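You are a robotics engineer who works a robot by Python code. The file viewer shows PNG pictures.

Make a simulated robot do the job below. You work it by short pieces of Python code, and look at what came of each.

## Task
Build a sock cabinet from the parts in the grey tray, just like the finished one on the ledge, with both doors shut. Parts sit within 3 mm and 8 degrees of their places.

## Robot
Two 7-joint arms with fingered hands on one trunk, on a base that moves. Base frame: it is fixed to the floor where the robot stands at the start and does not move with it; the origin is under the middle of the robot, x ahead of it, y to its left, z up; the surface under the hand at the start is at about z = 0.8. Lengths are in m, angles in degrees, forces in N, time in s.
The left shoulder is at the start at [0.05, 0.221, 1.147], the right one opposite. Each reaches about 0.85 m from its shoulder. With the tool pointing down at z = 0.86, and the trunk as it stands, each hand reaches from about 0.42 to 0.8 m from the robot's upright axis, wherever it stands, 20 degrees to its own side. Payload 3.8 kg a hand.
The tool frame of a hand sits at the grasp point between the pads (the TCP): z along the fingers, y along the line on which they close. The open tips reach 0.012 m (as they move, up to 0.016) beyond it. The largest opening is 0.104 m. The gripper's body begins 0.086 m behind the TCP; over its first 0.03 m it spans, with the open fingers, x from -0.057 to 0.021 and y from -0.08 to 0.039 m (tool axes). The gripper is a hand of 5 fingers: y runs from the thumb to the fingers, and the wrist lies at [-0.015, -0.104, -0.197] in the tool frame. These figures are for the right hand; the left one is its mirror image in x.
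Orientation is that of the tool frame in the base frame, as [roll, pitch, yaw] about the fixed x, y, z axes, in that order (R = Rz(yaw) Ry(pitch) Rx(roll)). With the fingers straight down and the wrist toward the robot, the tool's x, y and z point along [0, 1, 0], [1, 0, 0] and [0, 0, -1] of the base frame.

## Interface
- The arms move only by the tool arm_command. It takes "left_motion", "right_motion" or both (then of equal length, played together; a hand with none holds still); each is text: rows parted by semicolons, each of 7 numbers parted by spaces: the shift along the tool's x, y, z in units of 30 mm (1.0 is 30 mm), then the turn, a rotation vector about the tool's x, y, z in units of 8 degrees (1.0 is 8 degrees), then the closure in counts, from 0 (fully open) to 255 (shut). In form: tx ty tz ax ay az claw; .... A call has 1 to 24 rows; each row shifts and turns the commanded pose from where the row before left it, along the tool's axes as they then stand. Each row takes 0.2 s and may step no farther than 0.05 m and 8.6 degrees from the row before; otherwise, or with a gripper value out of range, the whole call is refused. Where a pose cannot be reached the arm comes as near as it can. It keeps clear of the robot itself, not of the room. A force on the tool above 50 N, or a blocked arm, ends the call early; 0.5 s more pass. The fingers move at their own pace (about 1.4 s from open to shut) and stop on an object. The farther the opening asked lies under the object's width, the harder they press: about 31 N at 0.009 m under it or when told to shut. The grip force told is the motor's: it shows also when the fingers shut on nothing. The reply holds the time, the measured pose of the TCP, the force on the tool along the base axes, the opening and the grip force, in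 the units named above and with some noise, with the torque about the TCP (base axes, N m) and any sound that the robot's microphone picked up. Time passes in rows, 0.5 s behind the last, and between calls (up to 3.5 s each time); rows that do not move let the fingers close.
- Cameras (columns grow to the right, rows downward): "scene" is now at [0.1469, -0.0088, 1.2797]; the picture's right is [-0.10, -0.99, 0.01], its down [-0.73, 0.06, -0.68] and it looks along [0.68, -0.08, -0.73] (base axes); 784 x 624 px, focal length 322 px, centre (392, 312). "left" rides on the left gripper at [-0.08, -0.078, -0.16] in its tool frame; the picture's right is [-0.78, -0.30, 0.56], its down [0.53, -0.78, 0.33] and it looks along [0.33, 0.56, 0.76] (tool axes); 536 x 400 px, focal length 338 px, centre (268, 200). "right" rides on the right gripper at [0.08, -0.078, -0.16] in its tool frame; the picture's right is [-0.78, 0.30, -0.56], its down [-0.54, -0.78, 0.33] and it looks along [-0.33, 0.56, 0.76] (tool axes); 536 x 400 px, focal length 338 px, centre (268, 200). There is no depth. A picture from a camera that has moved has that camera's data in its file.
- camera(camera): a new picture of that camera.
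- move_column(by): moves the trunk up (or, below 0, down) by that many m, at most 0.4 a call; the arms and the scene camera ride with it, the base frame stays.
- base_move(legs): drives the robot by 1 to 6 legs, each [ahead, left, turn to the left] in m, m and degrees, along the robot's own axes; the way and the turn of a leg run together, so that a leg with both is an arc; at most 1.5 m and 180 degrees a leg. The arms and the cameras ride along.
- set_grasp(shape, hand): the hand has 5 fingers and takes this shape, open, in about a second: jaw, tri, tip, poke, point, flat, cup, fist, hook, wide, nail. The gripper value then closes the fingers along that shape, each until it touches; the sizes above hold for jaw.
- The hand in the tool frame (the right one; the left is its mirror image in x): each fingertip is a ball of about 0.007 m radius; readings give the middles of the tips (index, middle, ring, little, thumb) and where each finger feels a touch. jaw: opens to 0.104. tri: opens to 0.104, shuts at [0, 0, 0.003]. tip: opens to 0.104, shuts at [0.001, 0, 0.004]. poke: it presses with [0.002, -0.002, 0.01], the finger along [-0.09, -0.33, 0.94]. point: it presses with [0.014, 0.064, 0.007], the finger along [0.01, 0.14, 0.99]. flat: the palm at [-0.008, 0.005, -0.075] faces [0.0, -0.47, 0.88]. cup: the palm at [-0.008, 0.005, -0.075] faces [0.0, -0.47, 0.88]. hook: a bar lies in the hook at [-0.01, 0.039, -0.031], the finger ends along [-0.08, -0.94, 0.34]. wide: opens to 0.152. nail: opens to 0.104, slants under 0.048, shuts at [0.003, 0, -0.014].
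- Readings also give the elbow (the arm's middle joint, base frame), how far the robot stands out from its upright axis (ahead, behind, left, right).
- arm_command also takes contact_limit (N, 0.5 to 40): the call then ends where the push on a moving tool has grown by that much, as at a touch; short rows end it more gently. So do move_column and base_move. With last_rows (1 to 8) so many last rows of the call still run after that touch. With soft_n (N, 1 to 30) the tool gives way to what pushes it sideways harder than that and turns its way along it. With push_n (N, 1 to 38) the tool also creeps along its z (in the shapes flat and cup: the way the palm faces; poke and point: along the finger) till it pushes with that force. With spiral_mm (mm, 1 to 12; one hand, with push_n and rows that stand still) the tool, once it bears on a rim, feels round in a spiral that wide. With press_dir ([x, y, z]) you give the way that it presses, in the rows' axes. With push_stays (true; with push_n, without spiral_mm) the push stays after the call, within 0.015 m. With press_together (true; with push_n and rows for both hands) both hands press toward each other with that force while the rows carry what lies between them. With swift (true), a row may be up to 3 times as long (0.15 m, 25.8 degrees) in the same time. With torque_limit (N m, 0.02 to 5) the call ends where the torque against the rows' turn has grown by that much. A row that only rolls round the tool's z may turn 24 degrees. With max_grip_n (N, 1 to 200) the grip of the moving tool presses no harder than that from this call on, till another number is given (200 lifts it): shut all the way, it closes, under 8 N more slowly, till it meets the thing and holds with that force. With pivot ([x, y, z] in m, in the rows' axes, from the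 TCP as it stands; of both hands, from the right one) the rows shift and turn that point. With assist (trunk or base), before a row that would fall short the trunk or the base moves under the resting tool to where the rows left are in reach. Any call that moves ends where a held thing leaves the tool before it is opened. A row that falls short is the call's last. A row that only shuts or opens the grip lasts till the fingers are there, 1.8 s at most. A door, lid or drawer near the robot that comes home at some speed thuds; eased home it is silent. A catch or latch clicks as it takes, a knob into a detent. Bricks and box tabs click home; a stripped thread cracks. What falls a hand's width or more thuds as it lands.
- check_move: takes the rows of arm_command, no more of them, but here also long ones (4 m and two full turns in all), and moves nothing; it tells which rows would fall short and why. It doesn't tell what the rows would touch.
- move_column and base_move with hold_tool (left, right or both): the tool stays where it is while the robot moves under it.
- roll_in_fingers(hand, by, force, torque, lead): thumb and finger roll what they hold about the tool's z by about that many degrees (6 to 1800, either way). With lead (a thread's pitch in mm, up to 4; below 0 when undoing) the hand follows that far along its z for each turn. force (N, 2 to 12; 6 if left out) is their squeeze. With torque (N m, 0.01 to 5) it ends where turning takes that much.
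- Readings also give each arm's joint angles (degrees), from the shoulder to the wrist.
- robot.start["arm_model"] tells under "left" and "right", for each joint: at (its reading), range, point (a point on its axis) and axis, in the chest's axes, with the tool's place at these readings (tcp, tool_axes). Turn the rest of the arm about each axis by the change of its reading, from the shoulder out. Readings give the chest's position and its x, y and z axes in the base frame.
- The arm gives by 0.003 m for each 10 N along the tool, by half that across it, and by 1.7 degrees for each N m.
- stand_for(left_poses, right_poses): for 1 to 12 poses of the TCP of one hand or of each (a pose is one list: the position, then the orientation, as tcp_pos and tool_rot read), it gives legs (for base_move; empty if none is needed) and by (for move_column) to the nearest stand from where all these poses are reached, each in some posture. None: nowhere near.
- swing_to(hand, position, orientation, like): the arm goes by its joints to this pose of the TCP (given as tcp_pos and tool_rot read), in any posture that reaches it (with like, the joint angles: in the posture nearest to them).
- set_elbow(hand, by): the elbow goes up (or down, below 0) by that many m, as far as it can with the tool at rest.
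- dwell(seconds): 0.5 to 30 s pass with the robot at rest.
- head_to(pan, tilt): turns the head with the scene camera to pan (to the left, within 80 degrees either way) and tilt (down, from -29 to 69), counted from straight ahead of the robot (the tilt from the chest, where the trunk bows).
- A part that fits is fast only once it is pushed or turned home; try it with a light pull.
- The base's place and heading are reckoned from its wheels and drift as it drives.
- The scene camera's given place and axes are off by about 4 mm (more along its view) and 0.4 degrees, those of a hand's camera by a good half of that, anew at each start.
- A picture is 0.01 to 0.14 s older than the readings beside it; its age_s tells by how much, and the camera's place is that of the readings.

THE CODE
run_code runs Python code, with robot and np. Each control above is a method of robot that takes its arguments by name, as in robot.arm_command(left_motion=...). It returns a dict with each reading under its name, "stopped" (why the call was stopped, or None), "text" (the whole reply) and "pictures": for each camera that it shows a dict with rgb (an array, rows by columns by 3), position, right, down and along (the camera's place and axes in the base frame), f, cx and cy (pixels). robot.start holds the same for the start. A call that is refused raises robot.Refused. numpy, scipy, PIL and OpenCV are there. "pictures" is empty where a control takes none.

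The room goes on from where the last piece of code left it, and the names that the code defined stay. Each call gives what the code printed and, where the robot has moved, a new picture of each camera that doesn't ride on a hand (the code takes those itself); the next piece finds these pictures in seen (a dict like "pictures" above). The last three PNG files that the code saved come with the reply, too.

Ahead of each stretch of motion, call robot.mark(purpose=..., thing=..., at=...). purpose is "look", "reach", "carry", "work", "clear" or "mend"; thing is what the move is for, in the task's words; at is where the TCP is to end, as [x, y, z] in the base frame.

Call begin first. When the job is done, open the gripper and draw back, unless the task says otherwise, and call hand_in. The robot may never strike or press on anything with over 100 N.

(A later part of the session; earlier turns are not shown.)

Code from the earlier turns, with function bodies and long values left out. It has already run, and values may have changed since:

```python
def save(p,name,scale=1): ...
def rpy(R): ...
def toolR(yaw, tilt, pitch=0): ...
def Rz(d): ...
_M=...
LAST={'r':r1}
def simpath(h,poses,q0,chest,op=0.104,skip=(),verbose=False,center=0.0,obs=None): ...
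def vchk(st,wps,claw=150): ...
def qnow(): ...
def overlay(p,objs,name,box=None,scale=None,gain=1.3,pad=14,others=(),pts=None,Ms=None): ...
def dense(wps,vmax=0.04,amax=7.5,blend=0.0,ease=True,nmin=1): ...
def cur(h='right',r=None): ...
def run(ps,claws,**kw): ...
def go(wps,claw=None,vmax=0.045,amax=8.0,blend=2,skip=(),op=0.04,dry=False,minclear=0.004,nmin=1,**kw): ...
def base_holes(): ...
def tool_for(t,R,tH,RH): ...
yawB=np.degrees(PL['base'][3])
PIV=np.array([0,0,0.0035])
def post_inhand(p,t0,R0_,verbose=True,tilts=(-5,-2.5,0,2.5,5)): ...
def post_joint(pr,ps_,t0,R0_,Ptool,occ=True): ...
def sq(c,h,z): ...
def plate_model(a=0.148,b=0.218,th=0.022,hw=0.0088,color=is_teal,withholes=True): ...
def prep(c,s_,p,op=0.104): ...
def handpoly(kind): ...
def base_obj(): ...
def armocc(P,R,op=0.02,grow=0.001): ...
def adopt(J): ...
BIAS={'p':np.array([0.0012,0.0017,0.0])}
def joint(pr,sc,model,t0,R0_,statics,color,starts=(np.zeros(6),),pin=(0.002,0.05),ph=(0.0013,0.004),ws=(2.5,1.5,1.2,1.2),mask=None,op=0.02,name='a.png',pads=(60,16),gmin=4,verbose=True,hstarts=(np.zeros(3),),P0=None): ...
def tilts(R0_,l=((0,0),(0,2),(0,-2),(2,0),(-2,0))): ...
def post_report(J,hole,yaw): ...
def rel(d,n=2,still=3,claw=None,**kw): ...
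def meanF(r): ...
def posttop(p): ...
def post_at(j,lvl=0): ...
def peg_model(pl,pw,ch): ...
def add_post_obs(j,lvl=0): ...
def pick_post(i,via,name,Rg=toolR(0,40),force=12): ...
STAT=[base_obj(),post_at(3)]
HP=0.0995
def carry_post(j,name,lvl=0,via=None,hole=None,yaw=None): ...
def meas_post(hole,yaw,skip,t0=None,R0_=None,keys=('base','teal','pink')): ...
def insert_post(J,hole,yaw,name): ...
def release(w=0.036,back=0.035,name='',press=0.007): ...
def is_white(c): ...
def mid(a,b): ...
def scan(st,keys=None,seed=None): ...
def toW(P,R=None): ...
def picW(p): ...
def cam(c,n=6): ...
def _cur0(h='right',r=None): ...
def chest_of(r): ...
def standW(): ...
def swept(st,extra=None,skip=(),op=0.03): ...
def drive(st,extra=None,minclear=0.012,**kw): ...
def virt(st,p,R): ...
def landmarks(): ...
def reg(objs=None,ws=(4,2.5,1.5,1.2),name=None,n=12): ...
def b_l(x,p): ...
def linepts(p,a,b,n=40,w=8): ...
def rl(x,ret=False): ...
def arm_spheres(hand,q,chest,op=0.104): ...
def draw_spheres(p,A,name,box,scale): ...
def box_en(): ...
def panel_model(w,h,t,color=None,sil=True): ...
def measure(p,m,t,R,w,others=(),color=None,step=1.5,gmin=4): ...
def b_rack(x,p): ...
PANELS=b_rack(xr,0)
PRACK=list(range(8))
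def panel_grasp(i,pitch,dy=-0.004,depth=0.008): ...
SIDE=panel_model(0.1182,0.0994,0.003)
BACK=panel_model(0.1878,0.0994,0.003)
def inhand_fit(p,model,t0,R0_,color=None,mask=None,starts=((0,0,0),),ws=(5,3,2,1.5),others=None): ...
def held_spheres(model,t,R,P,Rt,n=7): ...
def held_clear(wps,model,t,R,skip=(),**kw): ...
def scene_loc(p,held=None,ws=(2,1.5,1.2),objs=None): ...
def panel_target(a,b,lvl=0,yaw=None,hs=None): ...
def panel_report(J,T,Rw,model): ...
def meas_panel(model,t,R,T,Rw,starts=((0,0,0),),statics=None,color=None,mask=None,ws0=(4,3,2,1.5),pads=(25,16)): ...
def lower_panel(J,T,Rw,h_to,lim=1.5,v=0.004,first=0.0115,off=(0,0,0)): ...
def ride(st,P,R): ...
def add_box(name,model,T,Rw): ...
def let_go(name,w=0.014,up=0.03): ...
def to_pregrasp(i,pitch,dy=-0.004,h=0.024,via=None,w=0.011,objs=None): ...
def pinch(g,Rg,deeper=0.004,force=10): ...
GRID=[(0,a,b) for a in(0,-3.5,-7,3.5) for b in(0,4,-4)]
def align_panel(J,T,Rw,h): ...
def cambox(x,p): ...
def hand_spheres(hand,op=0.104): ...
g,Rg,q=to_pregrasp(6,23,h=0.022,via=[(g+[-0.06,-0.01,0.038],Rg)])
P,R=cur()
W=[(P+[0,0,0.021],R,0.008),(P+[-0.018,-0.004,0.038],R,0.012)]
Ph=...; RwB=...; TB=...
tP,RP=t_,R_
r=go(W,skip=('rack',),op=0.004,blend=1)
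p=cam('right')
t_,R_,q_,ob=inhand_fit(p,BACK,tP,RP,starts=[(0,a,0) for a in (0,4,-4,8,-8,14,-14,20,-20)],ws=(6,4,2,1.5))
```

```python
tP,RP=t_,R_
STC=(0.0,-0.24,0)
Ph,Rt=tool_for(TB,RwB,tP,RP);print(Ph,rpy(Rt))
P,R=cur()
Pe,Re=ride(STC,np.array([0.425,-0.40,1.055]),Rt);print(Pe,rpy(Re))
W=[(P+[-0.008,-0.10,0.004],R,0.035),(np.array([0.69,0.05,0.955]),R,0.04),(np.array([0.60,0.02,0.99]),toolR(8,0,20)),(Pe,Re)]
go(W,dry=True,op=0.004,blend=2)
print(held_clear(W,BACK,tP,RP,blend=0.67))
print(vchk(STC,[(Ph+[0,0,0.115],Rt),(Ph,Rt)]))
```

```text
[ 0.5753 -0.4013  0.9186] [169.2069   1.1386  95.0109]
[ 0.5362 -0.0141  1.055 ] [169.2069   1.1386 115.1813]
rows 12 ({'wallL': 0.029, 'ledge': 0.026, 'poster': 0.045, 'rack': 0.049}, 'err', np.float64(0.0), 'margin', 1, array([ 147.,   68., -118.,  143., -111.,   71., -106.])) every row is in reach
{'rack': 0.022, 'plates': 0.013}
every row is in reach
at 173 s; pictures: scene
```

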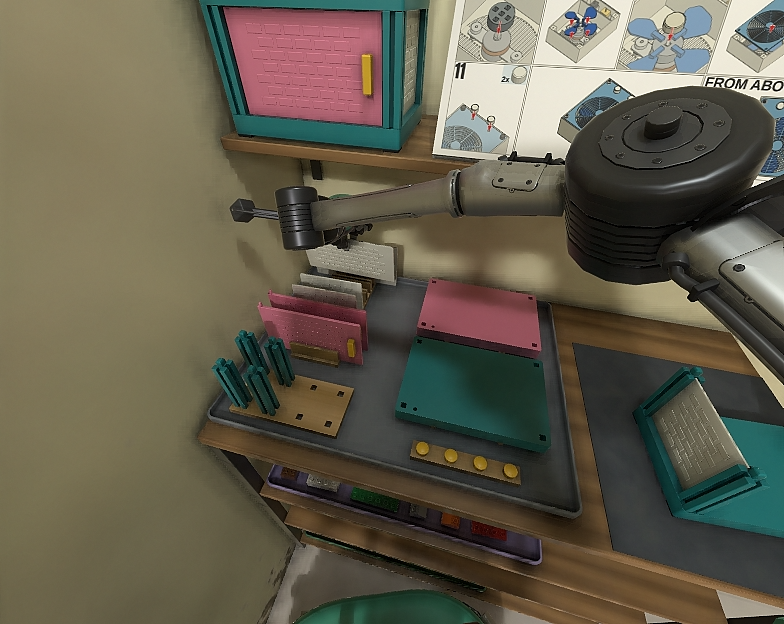

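```python
def simat(st,poses,q0=None,op=0.004,skip=(),dz=0.0,verbose=False):
    s=standW();cp,cR=chest_of(LAST['r']);Z=Rz(st[2]-s[2]);ch=(np.array([st[0],st[1],dz])+Z@(cp-[s[0],s[1],0]),Z@cR)
    return simpath('right',poses,qnow() if q0 is None else q0,ch,op=op,skip=skip,verbose=verbose)
Pe,Re=ride(STC,np.array([0.465,-0.40,1.045]),Rt);print(Pe,rpy(Re))
W=[(P+[-0.008,-0.10,0.004],R,0.035),(np.array([0.69,0.05,0.955]),R,0.04),(np.array([0.61,0.02,0.99]),toolR(8,0,20)),(Pe,Re)]
ps=go(W,dry=True,op=0.004,blend=2)
print(held_clear(W,BACK,tP,RP,blend=0.67))
qe=simpath('right',ps,qnow(),chest_of(LAST['r']),op=0.004)[-1]
print(simat(STC,dense([(np.array([0.465,-0.40,1.045]),Rt),(Ph+[0,0,HP+0.0145],Rt),(Ph,Rt)]),qe,verbose=True))
print(_M['right']['lo'],_M['right']['hi'])
```

```text
[ 0.5738 -0.0003  1.045 ] [169.2069   1.1386 115.1813]
rows 12 ({'wallL': 0.029, 'ledge': 0.001, 'poster': 0.019, 'rack': 0.049}, 'err', np.float64(0.0), 'margin', 8, array([ 144.,   63., -120.,  136., -114.,   66., -107.])) every row is in reach
{'rack': 0.023, 'plates': 0.013}
[ 0.483 -0.4    1.043] [ 143.   61. -120.  133. -115.   64. -108.] 0.0 [ 0.18  -0.708  1.242] {}
[ 0.521 -0.401  1.039] [ 140.   57. -121.  125. -115.   60. -109.] 0.0 [ 0.198 -0.695  1.247] {}
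[ 0.558 -0.401  1.034] [ 137.   53. -121.  117. -114.   57. -112.] 0.0 [ 0.217 -0.681  1.249] {'ledge': 0.033}
[ 0.575 -0.401  1.013] [ 134.   51. -122.  114. -117.   54. -111.] 0.0 [ 0.229 -0.674  1.244] {'ledge': 0.03}
[ 0.575 -0.401  0.975] [ 130.   50. -124.  114. -124.   52. -106.] 0.0 [ 0.237 -0.673  1.232] {}
[ 0.575 -0.401  0.937] [ 126.   50. -126.  114. -131.   50. -101.] 0.0 [ 0.246 -0.671  1.218] {}
[ 0.575 -0.401  0.919] [ 123.   49. -126.  114. -134.   49.  -98.] 0.0 [ 0.25  -0.669  1.211] {}
({'ledge': 0.03, 'poster': 0.049, 'post3_0': 0.042}, 'err', np.float64(0.0), 'margin', 11, array([ 123.,   49., -126.,  114., -134.,   49.,  -98.]))
[ -66.  -23. -147.    2. -164. -115. -172.] [170. 147. 147. 144. 164. 115. 172.]
at 173 s; pictures: scene
```

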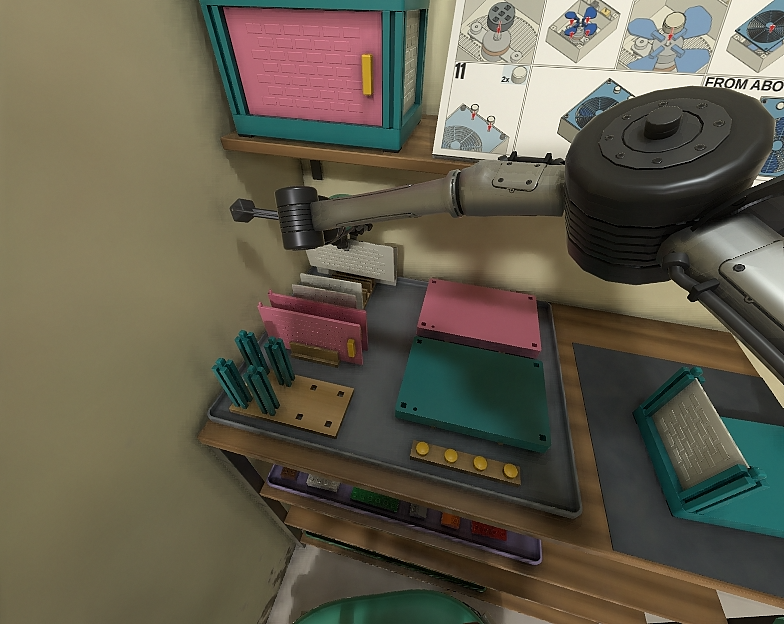

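```python
Pe,Re=np.array([0.555,-0.003,1.045]),toolR(16,0,13)
W=[(P+[-0.008,-0.10,0.004],R,0.035),(np.array([0.69,0.05,0.955]),R,0.04),(np.array([0.61,0.02,0.99]),toolR(8,0,20)),(Pe,Re)]
ps=go(W,dry=True,op=0.004,blend=2)
hc=held_clear(W,BACK,tP,RP,blend=0.67);print(hc);assert min(hc.values())>0.008
r=go(W,op=0.004,blend=2,minclear=0.012)
assert r['stopped'] is None
P,R=cur()
r=drive(STC,extra=held_spheres(BACK,tP,RP,P,R))
reg(name='a.png')
p=cam('right')
t_,R_,q_,ob=inhand_fit(p,BACK,tP,RP,starts=GRID,ws=(6,4,2,1.5))
overlay(q_,ob,'b.png',box=(0,0,536,400),scale=2,gain=1)
```

```text
rows 11 ({'wallL': 0.029, 'ledge': 0.024, 'poster': 0.042, 'rack': 0.049}, 'err', np.float64(0.0), 'margin', 3, array([ 144.,   60., -118.,  141., -118.,   75.,  -92.])) every row is in reach
{'rack': 0.023, 'plates': 0.013}
t 175.7 stop None | right [0.5549, 0.0007, 1.0419] [166.5, 0.1, 106.5] F [-0.1, 0.3, -0.7] w 0.0023 g 10.0 q [142.5, 60.2, -119.4, 141.7, -120.3, 75.0, -90.2]
    right_touch: [[0.0075, 0.0015, 0.002], [-0.0094, 0.0004, 0.002], -, -, [0.0002, -0.002, 0.0028]] | right joints allow a turn about the tool's z of: [290.0, -50.0]
swept {'wallL': 0.044, 'ledge': 0.032, 'poster': 0.048, 'post2_0': 0.039, 'post1_0': 0.019, 'post0_0': 0.019, 'sideL0': 0.026, 'sideR0': 0.033}
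t 178.6 stop None | right [0.4526, -0.3921, 1.0435] [166.7, -0.1, 86.0] F [-0.9, -0.5, -2.2] w 0.0015 g 9.9 q [142.5, 60.3, -119.2, 141.7, -120.0, 74.9, -90.3]
    right_touch: [[0.0075, 0.002, 0.0024], [-0.009, 0.0019, 0.0038], -, -, [0.0004, -0.002, 0.0032]]
stand [ 0.0068 -0.2373 -0.1296] [0.482, 0.385, 0.335, 0.527]
reg shift mm [-1.4 -1.7] deg 0.23 n 1444 med 0.19 ODO [-0.0039  0.0005 -0.0053]
inhand [326, 325, 325, 325, 325, 325, 169, 169, 124, 119, 116, 107] [ 0.0017  0.0026 -0.0091] turn [ 1.  -0.9 -0.1] 352 0.09
at 179 s; pictures: scene, a.png, b.png
```

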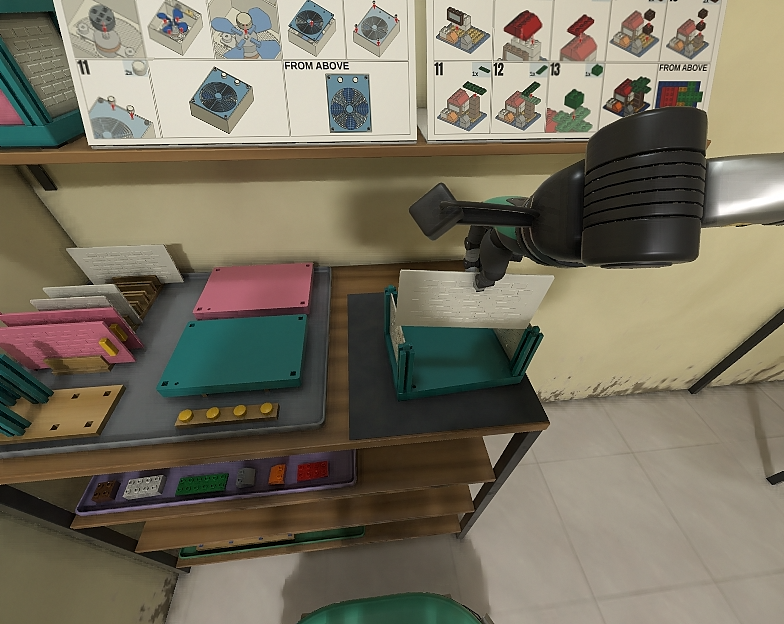

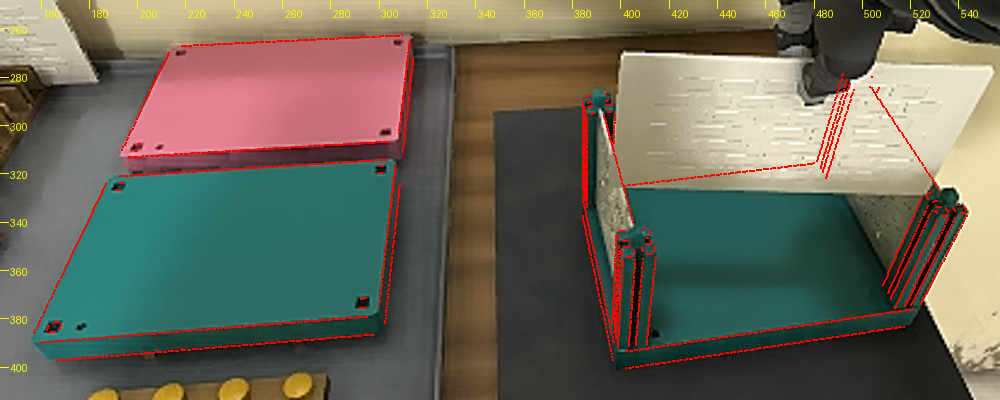

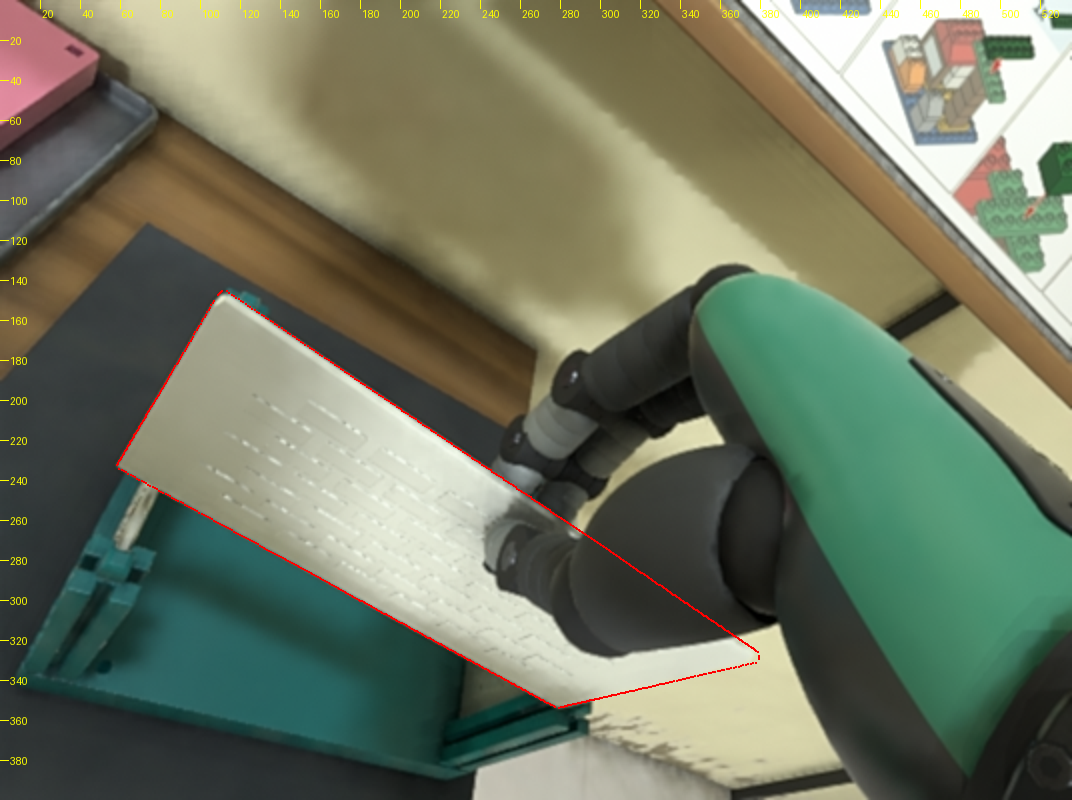

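```python
tP,RP=t_,R_
Ph,Rt=tool_for(TB,RwB,tP,RP)
W=[(Ph+[-0.02,0,HP+0.021],Rt,0.03),(Ph+[0,0,HP+0.0145]-BIAS['p'],Rt,0.012)]
print(held_clear(W,BACK,tP,RP,blend=0.5))
r=go(W,op=0.004,blend=1.5,minclear=0.012)
J=meas_panel(BACK,tP,RP,TB,RwB,starts=GRID,ws0=(6,4,2,1.5))
```

```text
{'post3_0': 0.004, 'post2_0': 0.004, 'post1_0': 0.018, 'post0_0': 0.023, 'sideL0': 0.015, 'sideR0': 0.015}
t 180.9 stop None | right [0.5803, -0.3999, 1.0328] [170.0, 2.1, 95.5] F [0.0, -0.6, 0.3] w 0.0011 g 9.7 q [133.1, 51.0, -119.9, 113.3, -114.6, 56.0, -114.0]
    right_touch: [[0.0078, 0.0016, 0.0016], [-0.0093, 0.0019, 0.0036], -, -, [0.0003, -0.0021, 0.0029]] | right joints allow a turn about the tool's z of: [320.0, -30.0]
inhand [307, 307, 307, 307, 172, 168, 161, 114, 110, 107, 106, 105] [ 0.0017  0.0027 -0.0084] turn [ 0.3 -0.2  0.1] 327 0.09
scores [1537] inhand [ 0.0017  0.0027 -0.0085] d [-0.  0. -0.] hand shift [-0.0015 -0.0012 -0.0004] [0.05 0.03 0.02] n 2054 med 0.17
bottom corners (normal,along,up) mm [array([ -1.9,  -0.8, 113.9]), array([ -0.9,  -0.8, 112.4])] rot [ 0.48 -0.29  0.29]
at 181 s; pictures: scene, a.png
```

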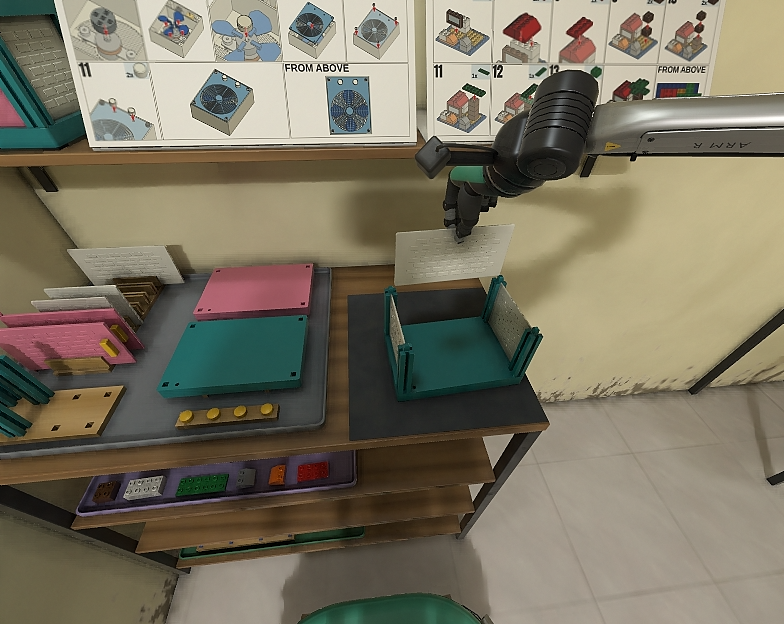

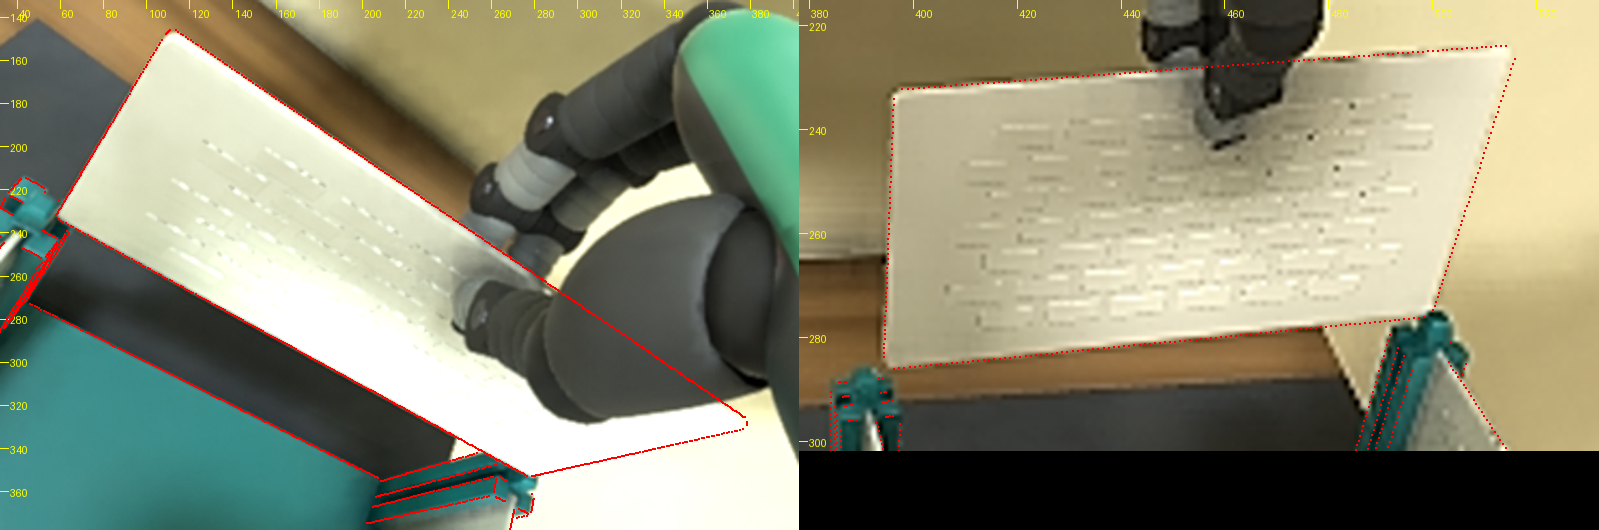

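```python
h=lower_panel(J,TB,RwB,HP-0.016)
J=meas_panel(BACK,J['t'],J['R'],TB,RwB,starts=GRID[:3],ws0=(4,3,2,1.5))
```

```text
t 182.6 stop stopped in row 6 (right hand): the force on the tool changed by as much as was asked; the commanded pose now lies on the row's line, as far along as the tool got | right [0.5815, -0.3993, 1.0196] [170.1, 2.6, 95.0] F [0.5, -0.4, 0.6] w 0.0001 g 10.0 q [131.4, 50.1, -120.2, 113.1, -116.9, 56.0, -112.1]
    right_touch: [[0.0075, 0.0019, 0.0028], [-0.0078, 0.0026, 0.0026], -, -, [-0.0009, -0.0026, 0.0036]] | right joints allow a turn about the tool's z of: [320.0, -30.0] | stopped in row 6 (right hand): the force on the tool changed by as much as was asked; the commanded pose now lies on the row's line, as far along as the tool got
height above home mm 100.0
inhand [291, 264, 110] [ 0.0016  0.0018 -0.009 ] turn [ 0.3 -2.2  0.7] 322 0.12
scores [1516] inhand [ 0.0017  0.0021 -0.0086] d [ 0.1 -0.1  0. ] hand shift [-0.0011  0.0003  0.0001] [-0.12 -0.14  0.09] n 2021 med 0.17
bottom corners (normal,along,up) mm [array([  3.3,   1.2, 100.7]), array([  4.4,   1.2, 100.2])] rot [ 0.18 -2.45  0.33]
at 183 s; pictures: scene, a.png
```

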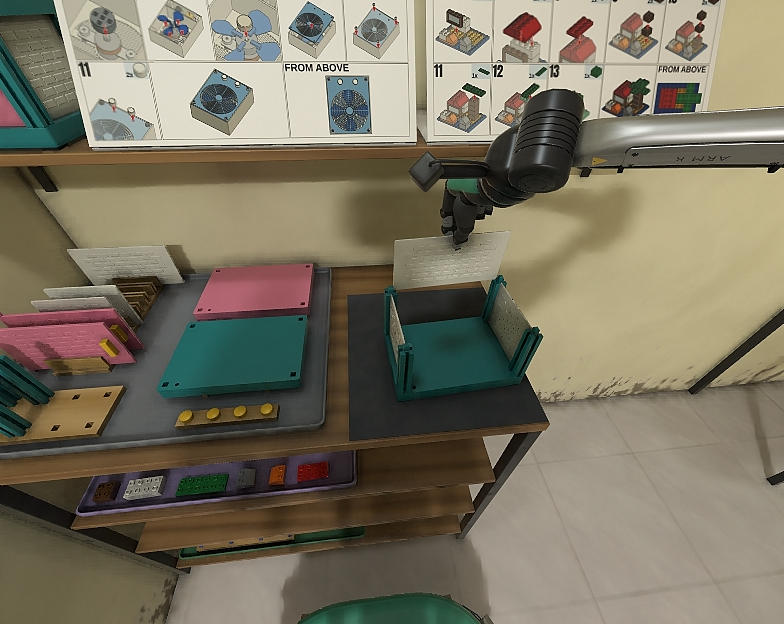

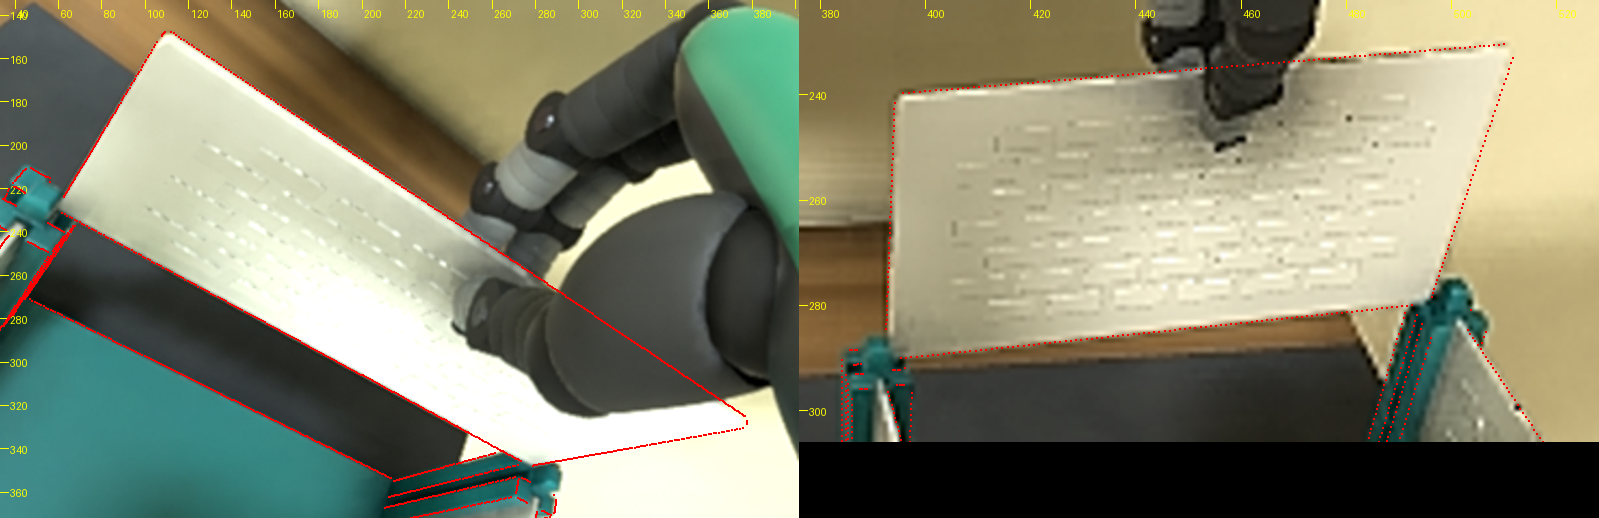

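```python
adopt(J);Ph,Rt=tool_for(TB,RwB,J['t'],J['R']);P,R=cur()
robot.mark(purpose="mend",thing="lower back panel",at=[float(v) for v in Ph+[0,0,HP+0.003]])
r=run([(P+[0,0,0.0025],R),(Ph+[0,0,HP+0.003],Rt)],255)
J=meas_panel(BACK,J['t'],J['R'],TB,RwB,starts=[(0,0,0),(0,2,0),(0,-2,0)],ws0=(4,3,2,1.5))
```

```text
t 183.4 stop None | right [0.5792, -0.4003, 1.0215] [172.8, 2.7, 95.1] F [-0.7, -0.4, -0.8] w 0.0013 g 10.2 q [131.6, 49.1, -119.6, 111.1, -112.3, 57.0, -115.5]
    right_touch: [[0.0083, 0.0021, 0.0025], [-0.0081, 0.0019, 0.0031], -, -, [0.0002, -0.0023, 0.0029]] | right joints allow a turn about the tool's z of: [310.0, -30.0]
inhand [301, 301, 122] [ 0.0023  0.0022 -0.0085] turn [-2.4 -1.2 -0.5] 316 0.08
scores [1516] inhand [ 0.0022  0.002  -0.0089] d [-0.1  0.1 -0. ] hand shift [-0.0006  0.0008 -0.0005] [-0.06 -0.02  0.03] n 2012 med 0.18
bottom corners (normal,along,up) mm [array([ 0.2, -3.3, 98.2]), array([  0. ,  -3.1, 106.1])] rot [-2.41 -0.92 -0.04]
at 183 s; pictures: scene, a.png
```

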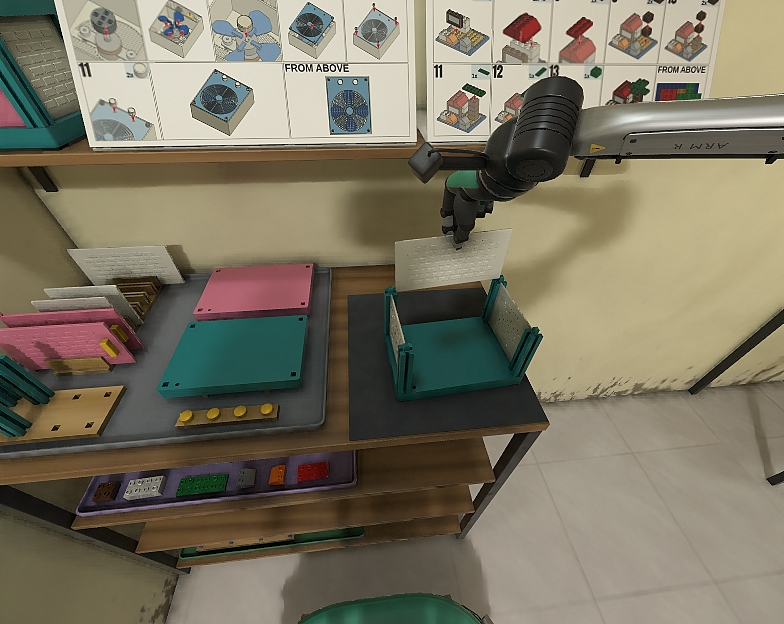

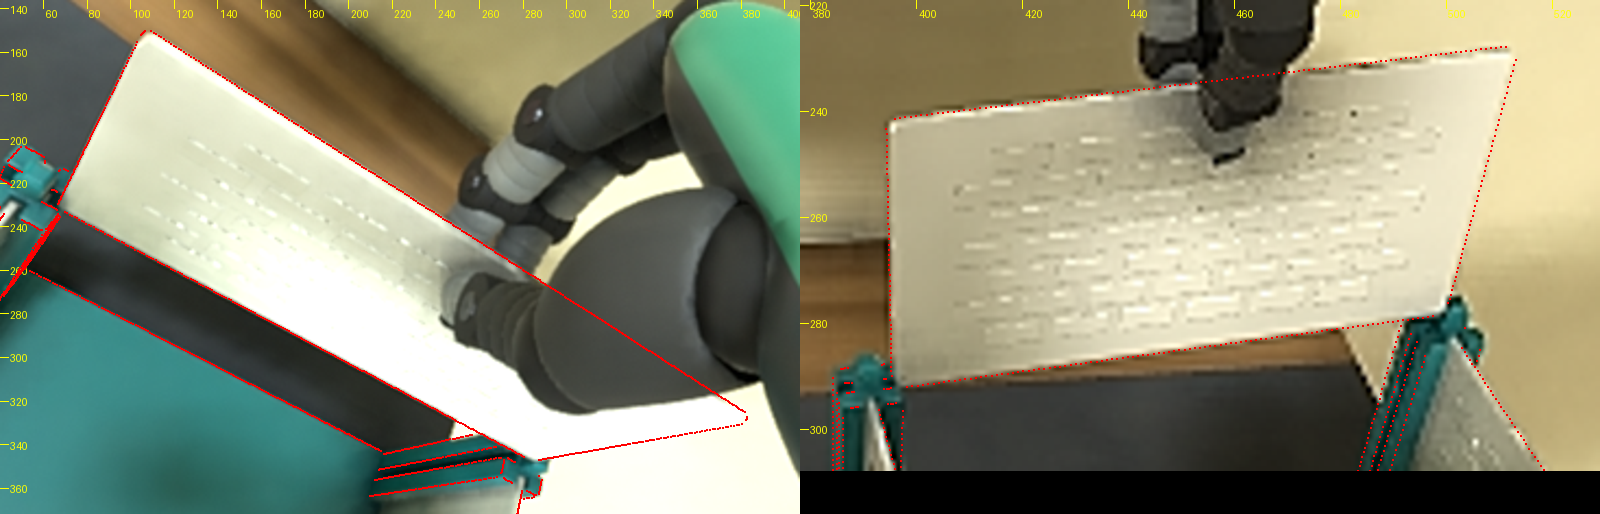

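```python
adopt(J);P,R=cur();Ph,Rt=tool_for(TB,RwB,J['t'],J['R'])
robot.mark(purpose="carry",thing="lower back panel",at=[float(v) for v in Ph])
r=run([(P+RwB@[0,0.003,0],R),(Ph+[0,0,0.0995],Rt),(Ph+[0,0,0.096],Rt),(Ph+[0,0,0.092],Rt)],255,contact_limit=1.5)
J=meas_panel(BACK,J['t'],J['R'],TB,RwB,starts=[(0,0,0),(0,2,0),(0,-2,0),(2.5,0,0),(-2.5,0,0)],ws0=(4,3,2,1.5))
```

```text
t 184.6 stop None | right [0.5821, -0.4013, 1.0102] [173.6, 0.4, 95.2] F [-0.7, 0.3, -0.3] w 0.0014 g 10.1 q [130.0, 50.0, -119.5, 110.3, -111.7, 54.9, -115.8]
    right_touch: [[0.0079, 0.0018, 0.003], [-0.0085, 0.0014, 0.003], -, -, [0.0006, -0.0015, 0.0033]] | right joints allow a turn about the tool's z of: [310.0, -30.0]
inhand [301, 301, 301, 301, 301] [ 0.0022  0.0018 -0.0093] turn [-0.3  0.1 -0.2] 327 0.08
scores [1508] inhand [ 0.0022  0.0016 -0.0097] d [-0.1  0.1 -0. ] hand shift [-0.0016 -0.0004 -0.0008] [ 0.06 -0.14  0.16] n 2005 med 0.18
bottom corners (normal,along,up) mm [array([ 0.5, -2.1, 91.8]), array([ 0.4, -2.1, 92.4])] rot [-0.18 -0.19 -0.03]
at 185 s; pictures: scene, a.png
```

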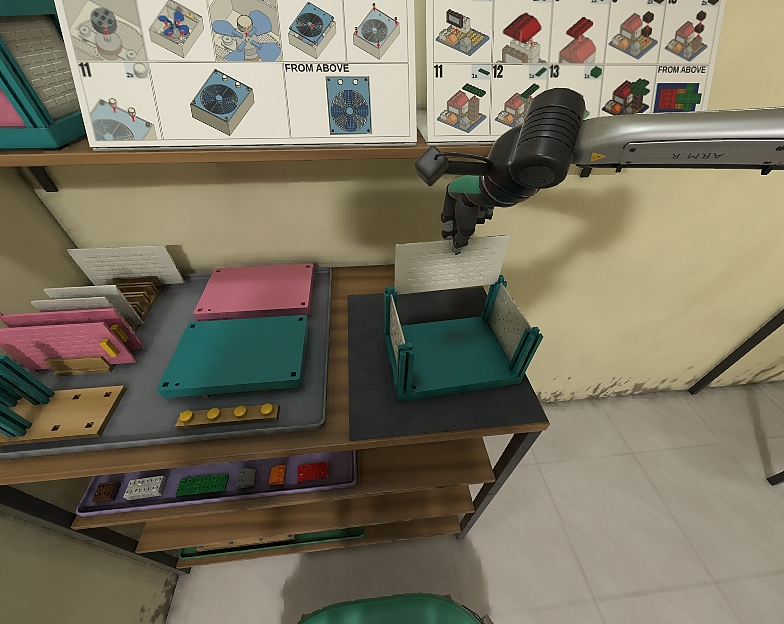

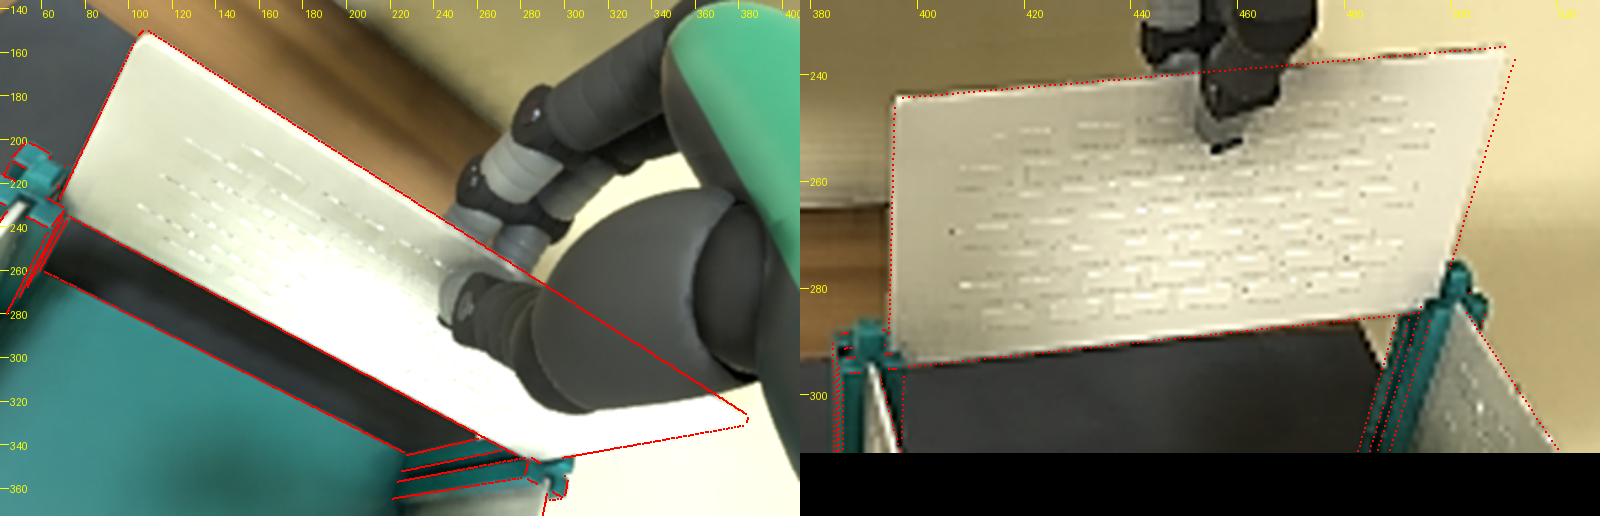

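```python
h=lower_panel(J,TB,RwB,-0.005,lim=2.5,v=0.005,off=(0,-0.0007,0))
J=meas_panel(BACK,J['t'],J['R'],TB,RwB,starts=[(0,0,0),(0,2,0),(0,-2,0),(2.5,0,0),(-2.5,0,0)],ws0=(4,3,2,1.5))
```

```text
t 189.3 stop stopped in row 20 (right hand): the force on the tool changed by as much as was asked; the commanded pose now lies on the row's line, as far along as the tool got | right [0.5816, -0.4, 0.9193] [174.0, 0.3, 95.1] F [0.1, -0.7, -0.5] w 0.0015 g 9.6 q [121.6, 48.4, -124.4, 110.6, -125.4, 49.0, -105.2]
    right_touch: [[0.0094, 0.0019, 0.0033], [-0.009, 0.0017, 0.0023], -, -, [-0.0003, -0.0024, 0.0029]] | right joints allow a turn about the tool's z of: [310.0, -30.0] | stopped in row 20 (right hand): the force on the tool changed by as much as was asked; the commanded pose now lies on the row's line, as far along as the tool got
height above home mm 0.2
inhand [323, 295, 294, 282, 168] [ 0.0061  0.0017 -0.0104] turn [-0.  -0.5  0. ] 368 0.1
scores [1050] inhand [ 0.0061  0.0021 -0.0097] d [ 0.2 -0.1  0. ] hand shift [-0.0011 -0.0004 -0.0005] [ 0.03 -0.06 -0.02] n 1476 med 0.16
bottom corners (normal,along,up) mm [array([-0.4,  3.4,  0.3]), array([-1. ,  3.4,  0.9])] rot [-0.18  0.11 -0.19]
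at 189 s; pictures: scene, a.png
```

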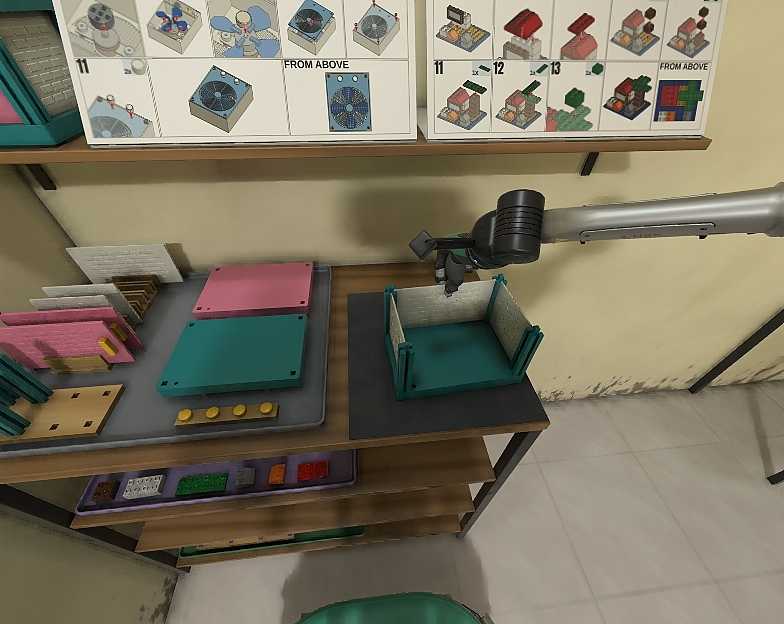

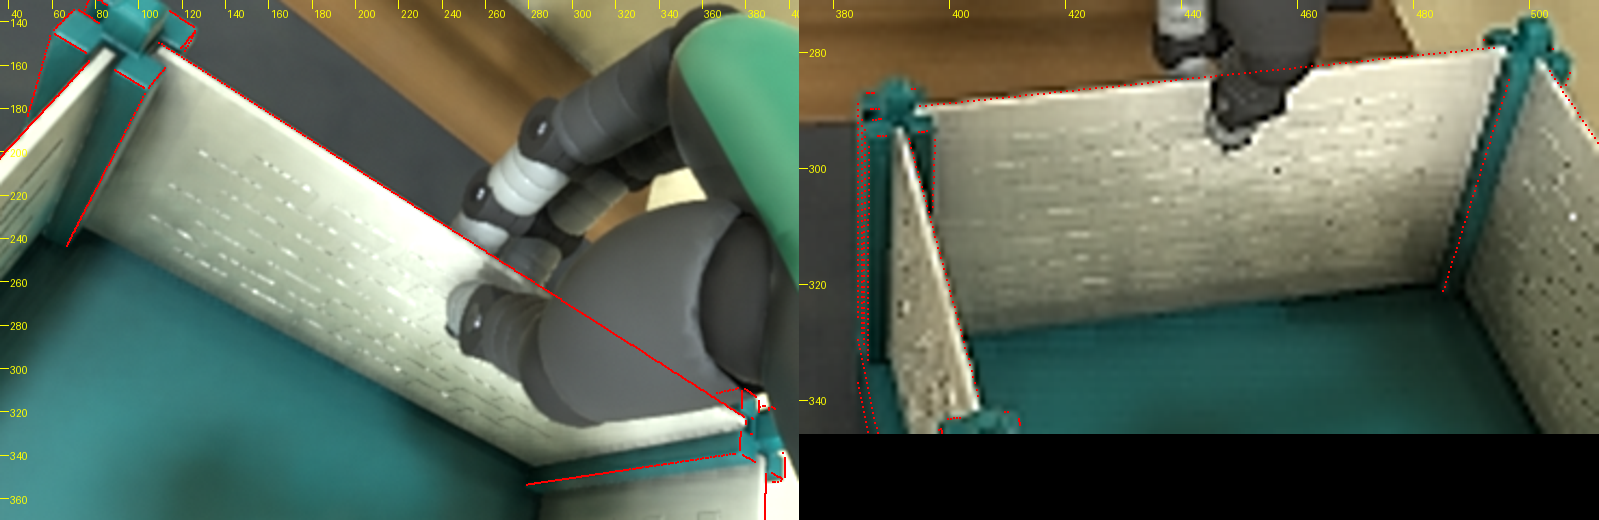

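```python
STAT.append((BACK,TB,RwB));add_box('back0',BACK,TB,RwB)
gD,RgD=panel_grasp(0,4)
for st in [(0.0,-0.15,0),(0.02,-0.10,0),(0.02,-0.06,0),(0.0,-0.018,0),(0.03,-0.15,15),(0.03,-0.10,15),(0.03,-0.2,20)]:
    print(st,vchk(st,[(gD+[-0.03,-0.03,0.06],RgD),(gD+[0,0,0.03],RgD),(gD,RgD)]))
print(PANELS[0][0].keys(),PANELS[0][0]['boxes'],PANELS[0][1],PANELS[0][2])
```

```text
(0.0, -0.15, 0) right hand would fall short: row 1, 2, 3 (row 1: joint 2 at its end (1 is at the shoulder); short by 0.112 m and 1.0 degrees; no clear posture reaches the last pose from here; it does with the base 0.141 m ahead and 0.141 to the left; with assist the robot looks for a place from which the rows are in reach)
(0.02, -0.1, 0) right hand would fall short: row 1, 2, 3 (row 1: joint 2 at its end (1 is at the shoulder); short by 0.056 m and 1.0 degrees; no clear posture reaches the last pose from here; it does with the base 0.0 m ahead and 0.1 to the left; with assist the robot looks for a place from which the rows are in reach)
(0.02, -0.06, 0) right hand would fall short: row 1, 2, 3 (row 1: joint 2 at its end (1 is at the shoulder); short by 0.014 m and 0.0 degrees; no clear posture reaches the last pose from here; it does with the base 0.071 m ahead and 0.071 to the left; it does with the tool turned by [30.0, 0.0, 2.0] degrees about the base axes; with assist the robot looks for a place from which the rows are in reach)
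(0.0, -0.018, 0) right hand would fall short: row 2, 3 (row 2: joint 2 at its end (1 is at the shoulder); short by 0.022 m and 0.0 degrees; no clear posture reaches the last pose from here; it does with the base 0.1 m ahead and 0.0 to the left; it does with the tool turned by [15.0, 0.0, 1.0] degrees about the base axes; with assist the robot looks for a place from which the rows are in reach)
(0.03, -0.15, 15) right hand would fall short: row 1, 2, 3 (row 1: joint 2 at its end (1 is at the shoulder); short by 0.018 m and 1.0 degrees; no clear posture reaches the last pose from here; it does with the base 0.071 m ahead and 0.071 to the left; it does with the tool turned by [29.0, -8.0, 2.0] degrees about the base axes; with assist the robot looks for a place from which the rows are in reach)
(0.03, -0.1, 15) right hand would fall short: row 2, 3 (row 2: joint 2 at its end (1 is at the shoulder); short by 0.006 m and 0.0 degrees; the last pose is in reach with the trunk moved by -0.15 m; with assist the robot looks for a place from which the rows are in reach)
(0.03, -0.2, 20) right hand would fall short: row 1, 2, 3 (row 1: joint 2 at its end (1 is at the shoulder); short by 0.039 m and 3.0 degrees; no clear posture reaches the last pose from here; it does with the base 0.071 m ahead and 0.071 to the left; with assist the robot looks for a place from which the rows are in reach)
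dict_keys(['boxes', 'edges', 'color']) [([0, 0, np.float64(-0.0493089006898938)], [0.0025, np.float64(0.0869581927337332), np.float64(0.0493089006898938)])] [0.5496 0.2418 0.9137] [[ 1.     -0.     -0.0015]
 [ 0.      1.     -0.    ]
 [ 0.0015  0.      1.    ]]
at 189 s; pictures: scene
```

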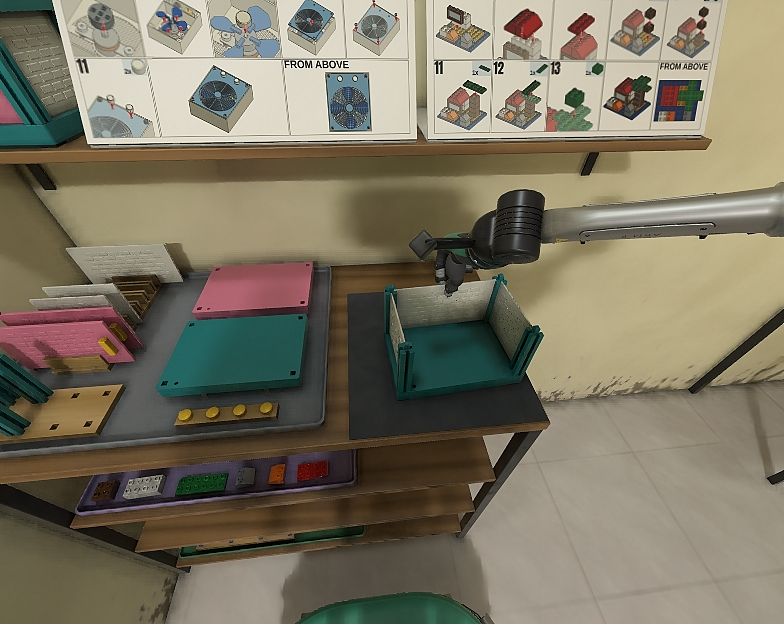

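```python
for st in [(0.04,-0.05,15),(0.04,-0.03,10),(0.05,-0.018,5),(0.06,-0.018,0),(0.05,-0.06,20)]:
    print(st,vchk(st,[(gD+[-0.03,-0.03,0.06],RgD),(gD+[0,0,0.03],RgD),(gD,RgD)])[:150])
hB=base_holes()
Pd=(hB[0]+hB[1])/2+[0,0,0.09]
for st in [(0.0,-0.24,0),(-0.05,-0.24,0),(-0.02,-0.15,0),(-0.02,-0.1,0),(-0.015,-0.018,0),(-0.03,-0.2,-10)]:
    ps=dense([cur(),(Pd+[-0.03,0,0.03],toolR(4,0,4)),(Pd,toolR(4,0,4))])
    print(st,simat(st,ps)[1:],vchk(st,[(Pd+[-0.03,0,0.03],toolR(4,0,4)),(Pd,toolR(4,0,4))])[:100])
print(LAST['r']['text'][-900:])
```

```text
(0.04, -0.05, 15) every row is in reach
(0.04, -0.03, 10) every row is in reach
(0.05, -0.018, 5) every row is in reach
(0.06, -0.018, 0) every row is in reach
(0.05, -0.06, 20) every row is in reach
(0.0, -0.24, 0) ('err', np.float64(0.0), 'margin', 5, array([ 127.,   62., -128.,  136., -132.,   60.,  -97.])) every row is in reach
(-0.05, -0.24, 0) ('err', np.float64(0.0), 'margin', 15, array([ 126.,   56., -127.,  125., -128.,   55., -101.])) every row is in reach
(-0.02, -0.15, 0) ('err', np.float64(0.0), 'margin', 10, array([ 132.,   79., -133.,  131., -127.,   53., -119.])) every row is in reach
(-0.02, -0.1, 0) ('err', np.float64(0.0), 'margin', 12, array([ 136.,   88., -135.,  128., -123.,   52., -133.])) every row is in reach
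(-0.015, -0.018, 0) ('err', np.float64(0.0), 'margin', 13, array([ 139.,  101., -134.,  121., -113.,   52., -156.])) every row is in reach
(-0.03, -0.2, -10) ('err', np.float64(0.0), 'margin', 19, array([ 124.,   50., -125.,  121., -125.,   49., -106.])) every row is in reach
tri
right_fingertips: [[0.0072, 0.0074, 0.0038], [-0.0082, 0.0072, 0.0038], [-0.0247, -0.0043, -0.0657], [-0.0372, -0.0062, -0.07], [-0.0001, -0.0071, 0.0034]]
right_touch: [[0.0094, 0.0019, 0.0033], [-0.009, 0.0017, 0.0023], -, -, [-0.0003, -0.0024, 0.0029]]
right_joint angles: [121.6, 48.4, -124.4, 110.6, -125.4, 49.0, -105.2]
right_elbow: [0.2607, -0.6631, 1.2129]
right joints allow a turn about the tool's z of: [310.0, -30.0]
trunk travel left (down, up): [-0.224, 0.232]
robot x, y, heading: [0.0107, -0.2395, 0.4]
stands out: [0.618, 0.385, 0.335, 0.501]
chest position: [0.0195, -0.2417, 1.152]
chest axes: [[0.9898, 0.0011, -0.1422], [-0.0011, 1.0, 0.0], [0.1422, 0.0001, 0.9898]]
head pan, tilt: [-6.1, 36.0]
stops so far: 1
stopped in row 20 (right hand): the force on the tool changed by as much as was asked; the commanded pose now lies on the row's line, as far along as the tool got
at 189 s; pictures: scene
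```

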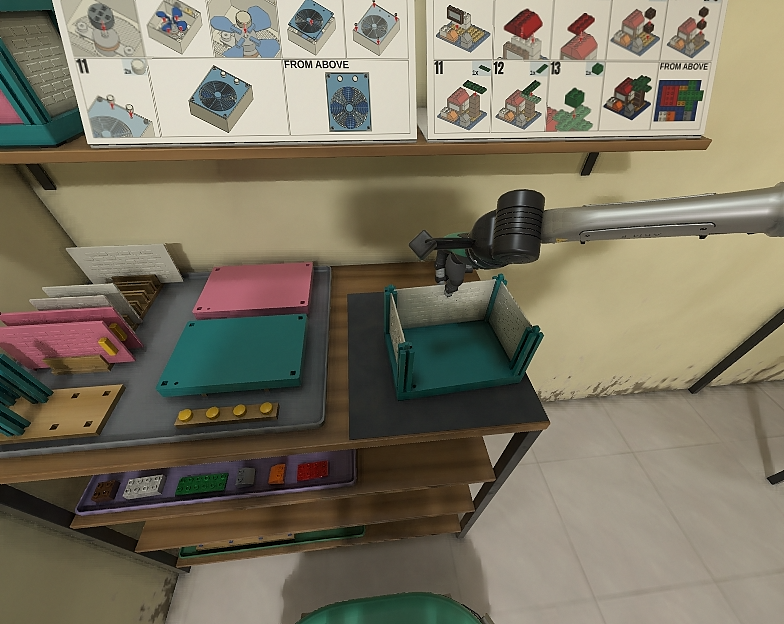

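```python
STD=(0.05,-0.03,8)
print(vchk(STD,[(gD+[-0.03,-0.03,0.06],RgD),(gD+[0,0,0.03],RgD),(gD,RgD)])[:150])
w=let_go('lower back panel',w=0.015,up=0.035)
Pe,Re=ride(STD,np.array([0.52,0.15,0.99]),toolR(3,0,5));print(Pe,rpy(Re))
robot.mark(purpose="reach",thing="lower door in the grey tray",at=[float(v) for v in gD])
W=w+[(np.array([0.55,-0.34,0.985]),toolR(2,0,6)),(Pe,Re)]
r=go(W,op=0.015,skip=('back0',),blend=1.5,minclear=0.01)
assert r['stopped'] is None
r=drive(STD)
reg(name='a.png')
p=cam('right');save(p,'b.png',2)
```

```text
every row is in reach
t 190.8 stop None | right [0.5815, -0.4001, 0.919] [174.0, 0.3, 95.1] F [0.4, -0.2, 0.1] w 0.0148 g 0.1 q [121.5, 48.4, -124.4, 110.6, -125.4, 49.0, -105.2]
    right_mean force: [0.06, 0.09, 0.19] | right joints allow a turn about the tool's z of: [310.0, -30.0]
[ 0.4958 -0.1253  0.99  ] [175.       0.      85.0963]
t 193.4 stop None | right [0.5007, -0.1224, 0.9902] [174.9, 0.1, 85.4] F [1.1, -0.4, 0.5] w 0.0149 g 0.2 q [123.4, 1.6, -107.0, 95.0, -108.4, 77.9, -78.2]
    right joints allow a turn about the tool's z of: [70.0, -70.0]
swept {'posts': 0.053}
t 195.5 stop None | right [0.523, 0.1546, 0.9919] [175.1, 0.2, 93.6] F [0.5, 0.9, 0.1] w 0.0149 g 0.1 q [123.5, 1.7, -107.1, 95.0, -108.4, 77.8, -78.3]
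stand [ 0.0481 -0.0341  7.8963] [0.543, 0.37, 0.32, 0.357]
reg shift mm [1.  2.3] deg -0.22 n 1729 med 0.17 ODO [-0.0028  0.0031 -0.0092]
at 196 s; pictures: scene, a.png, b.png
```

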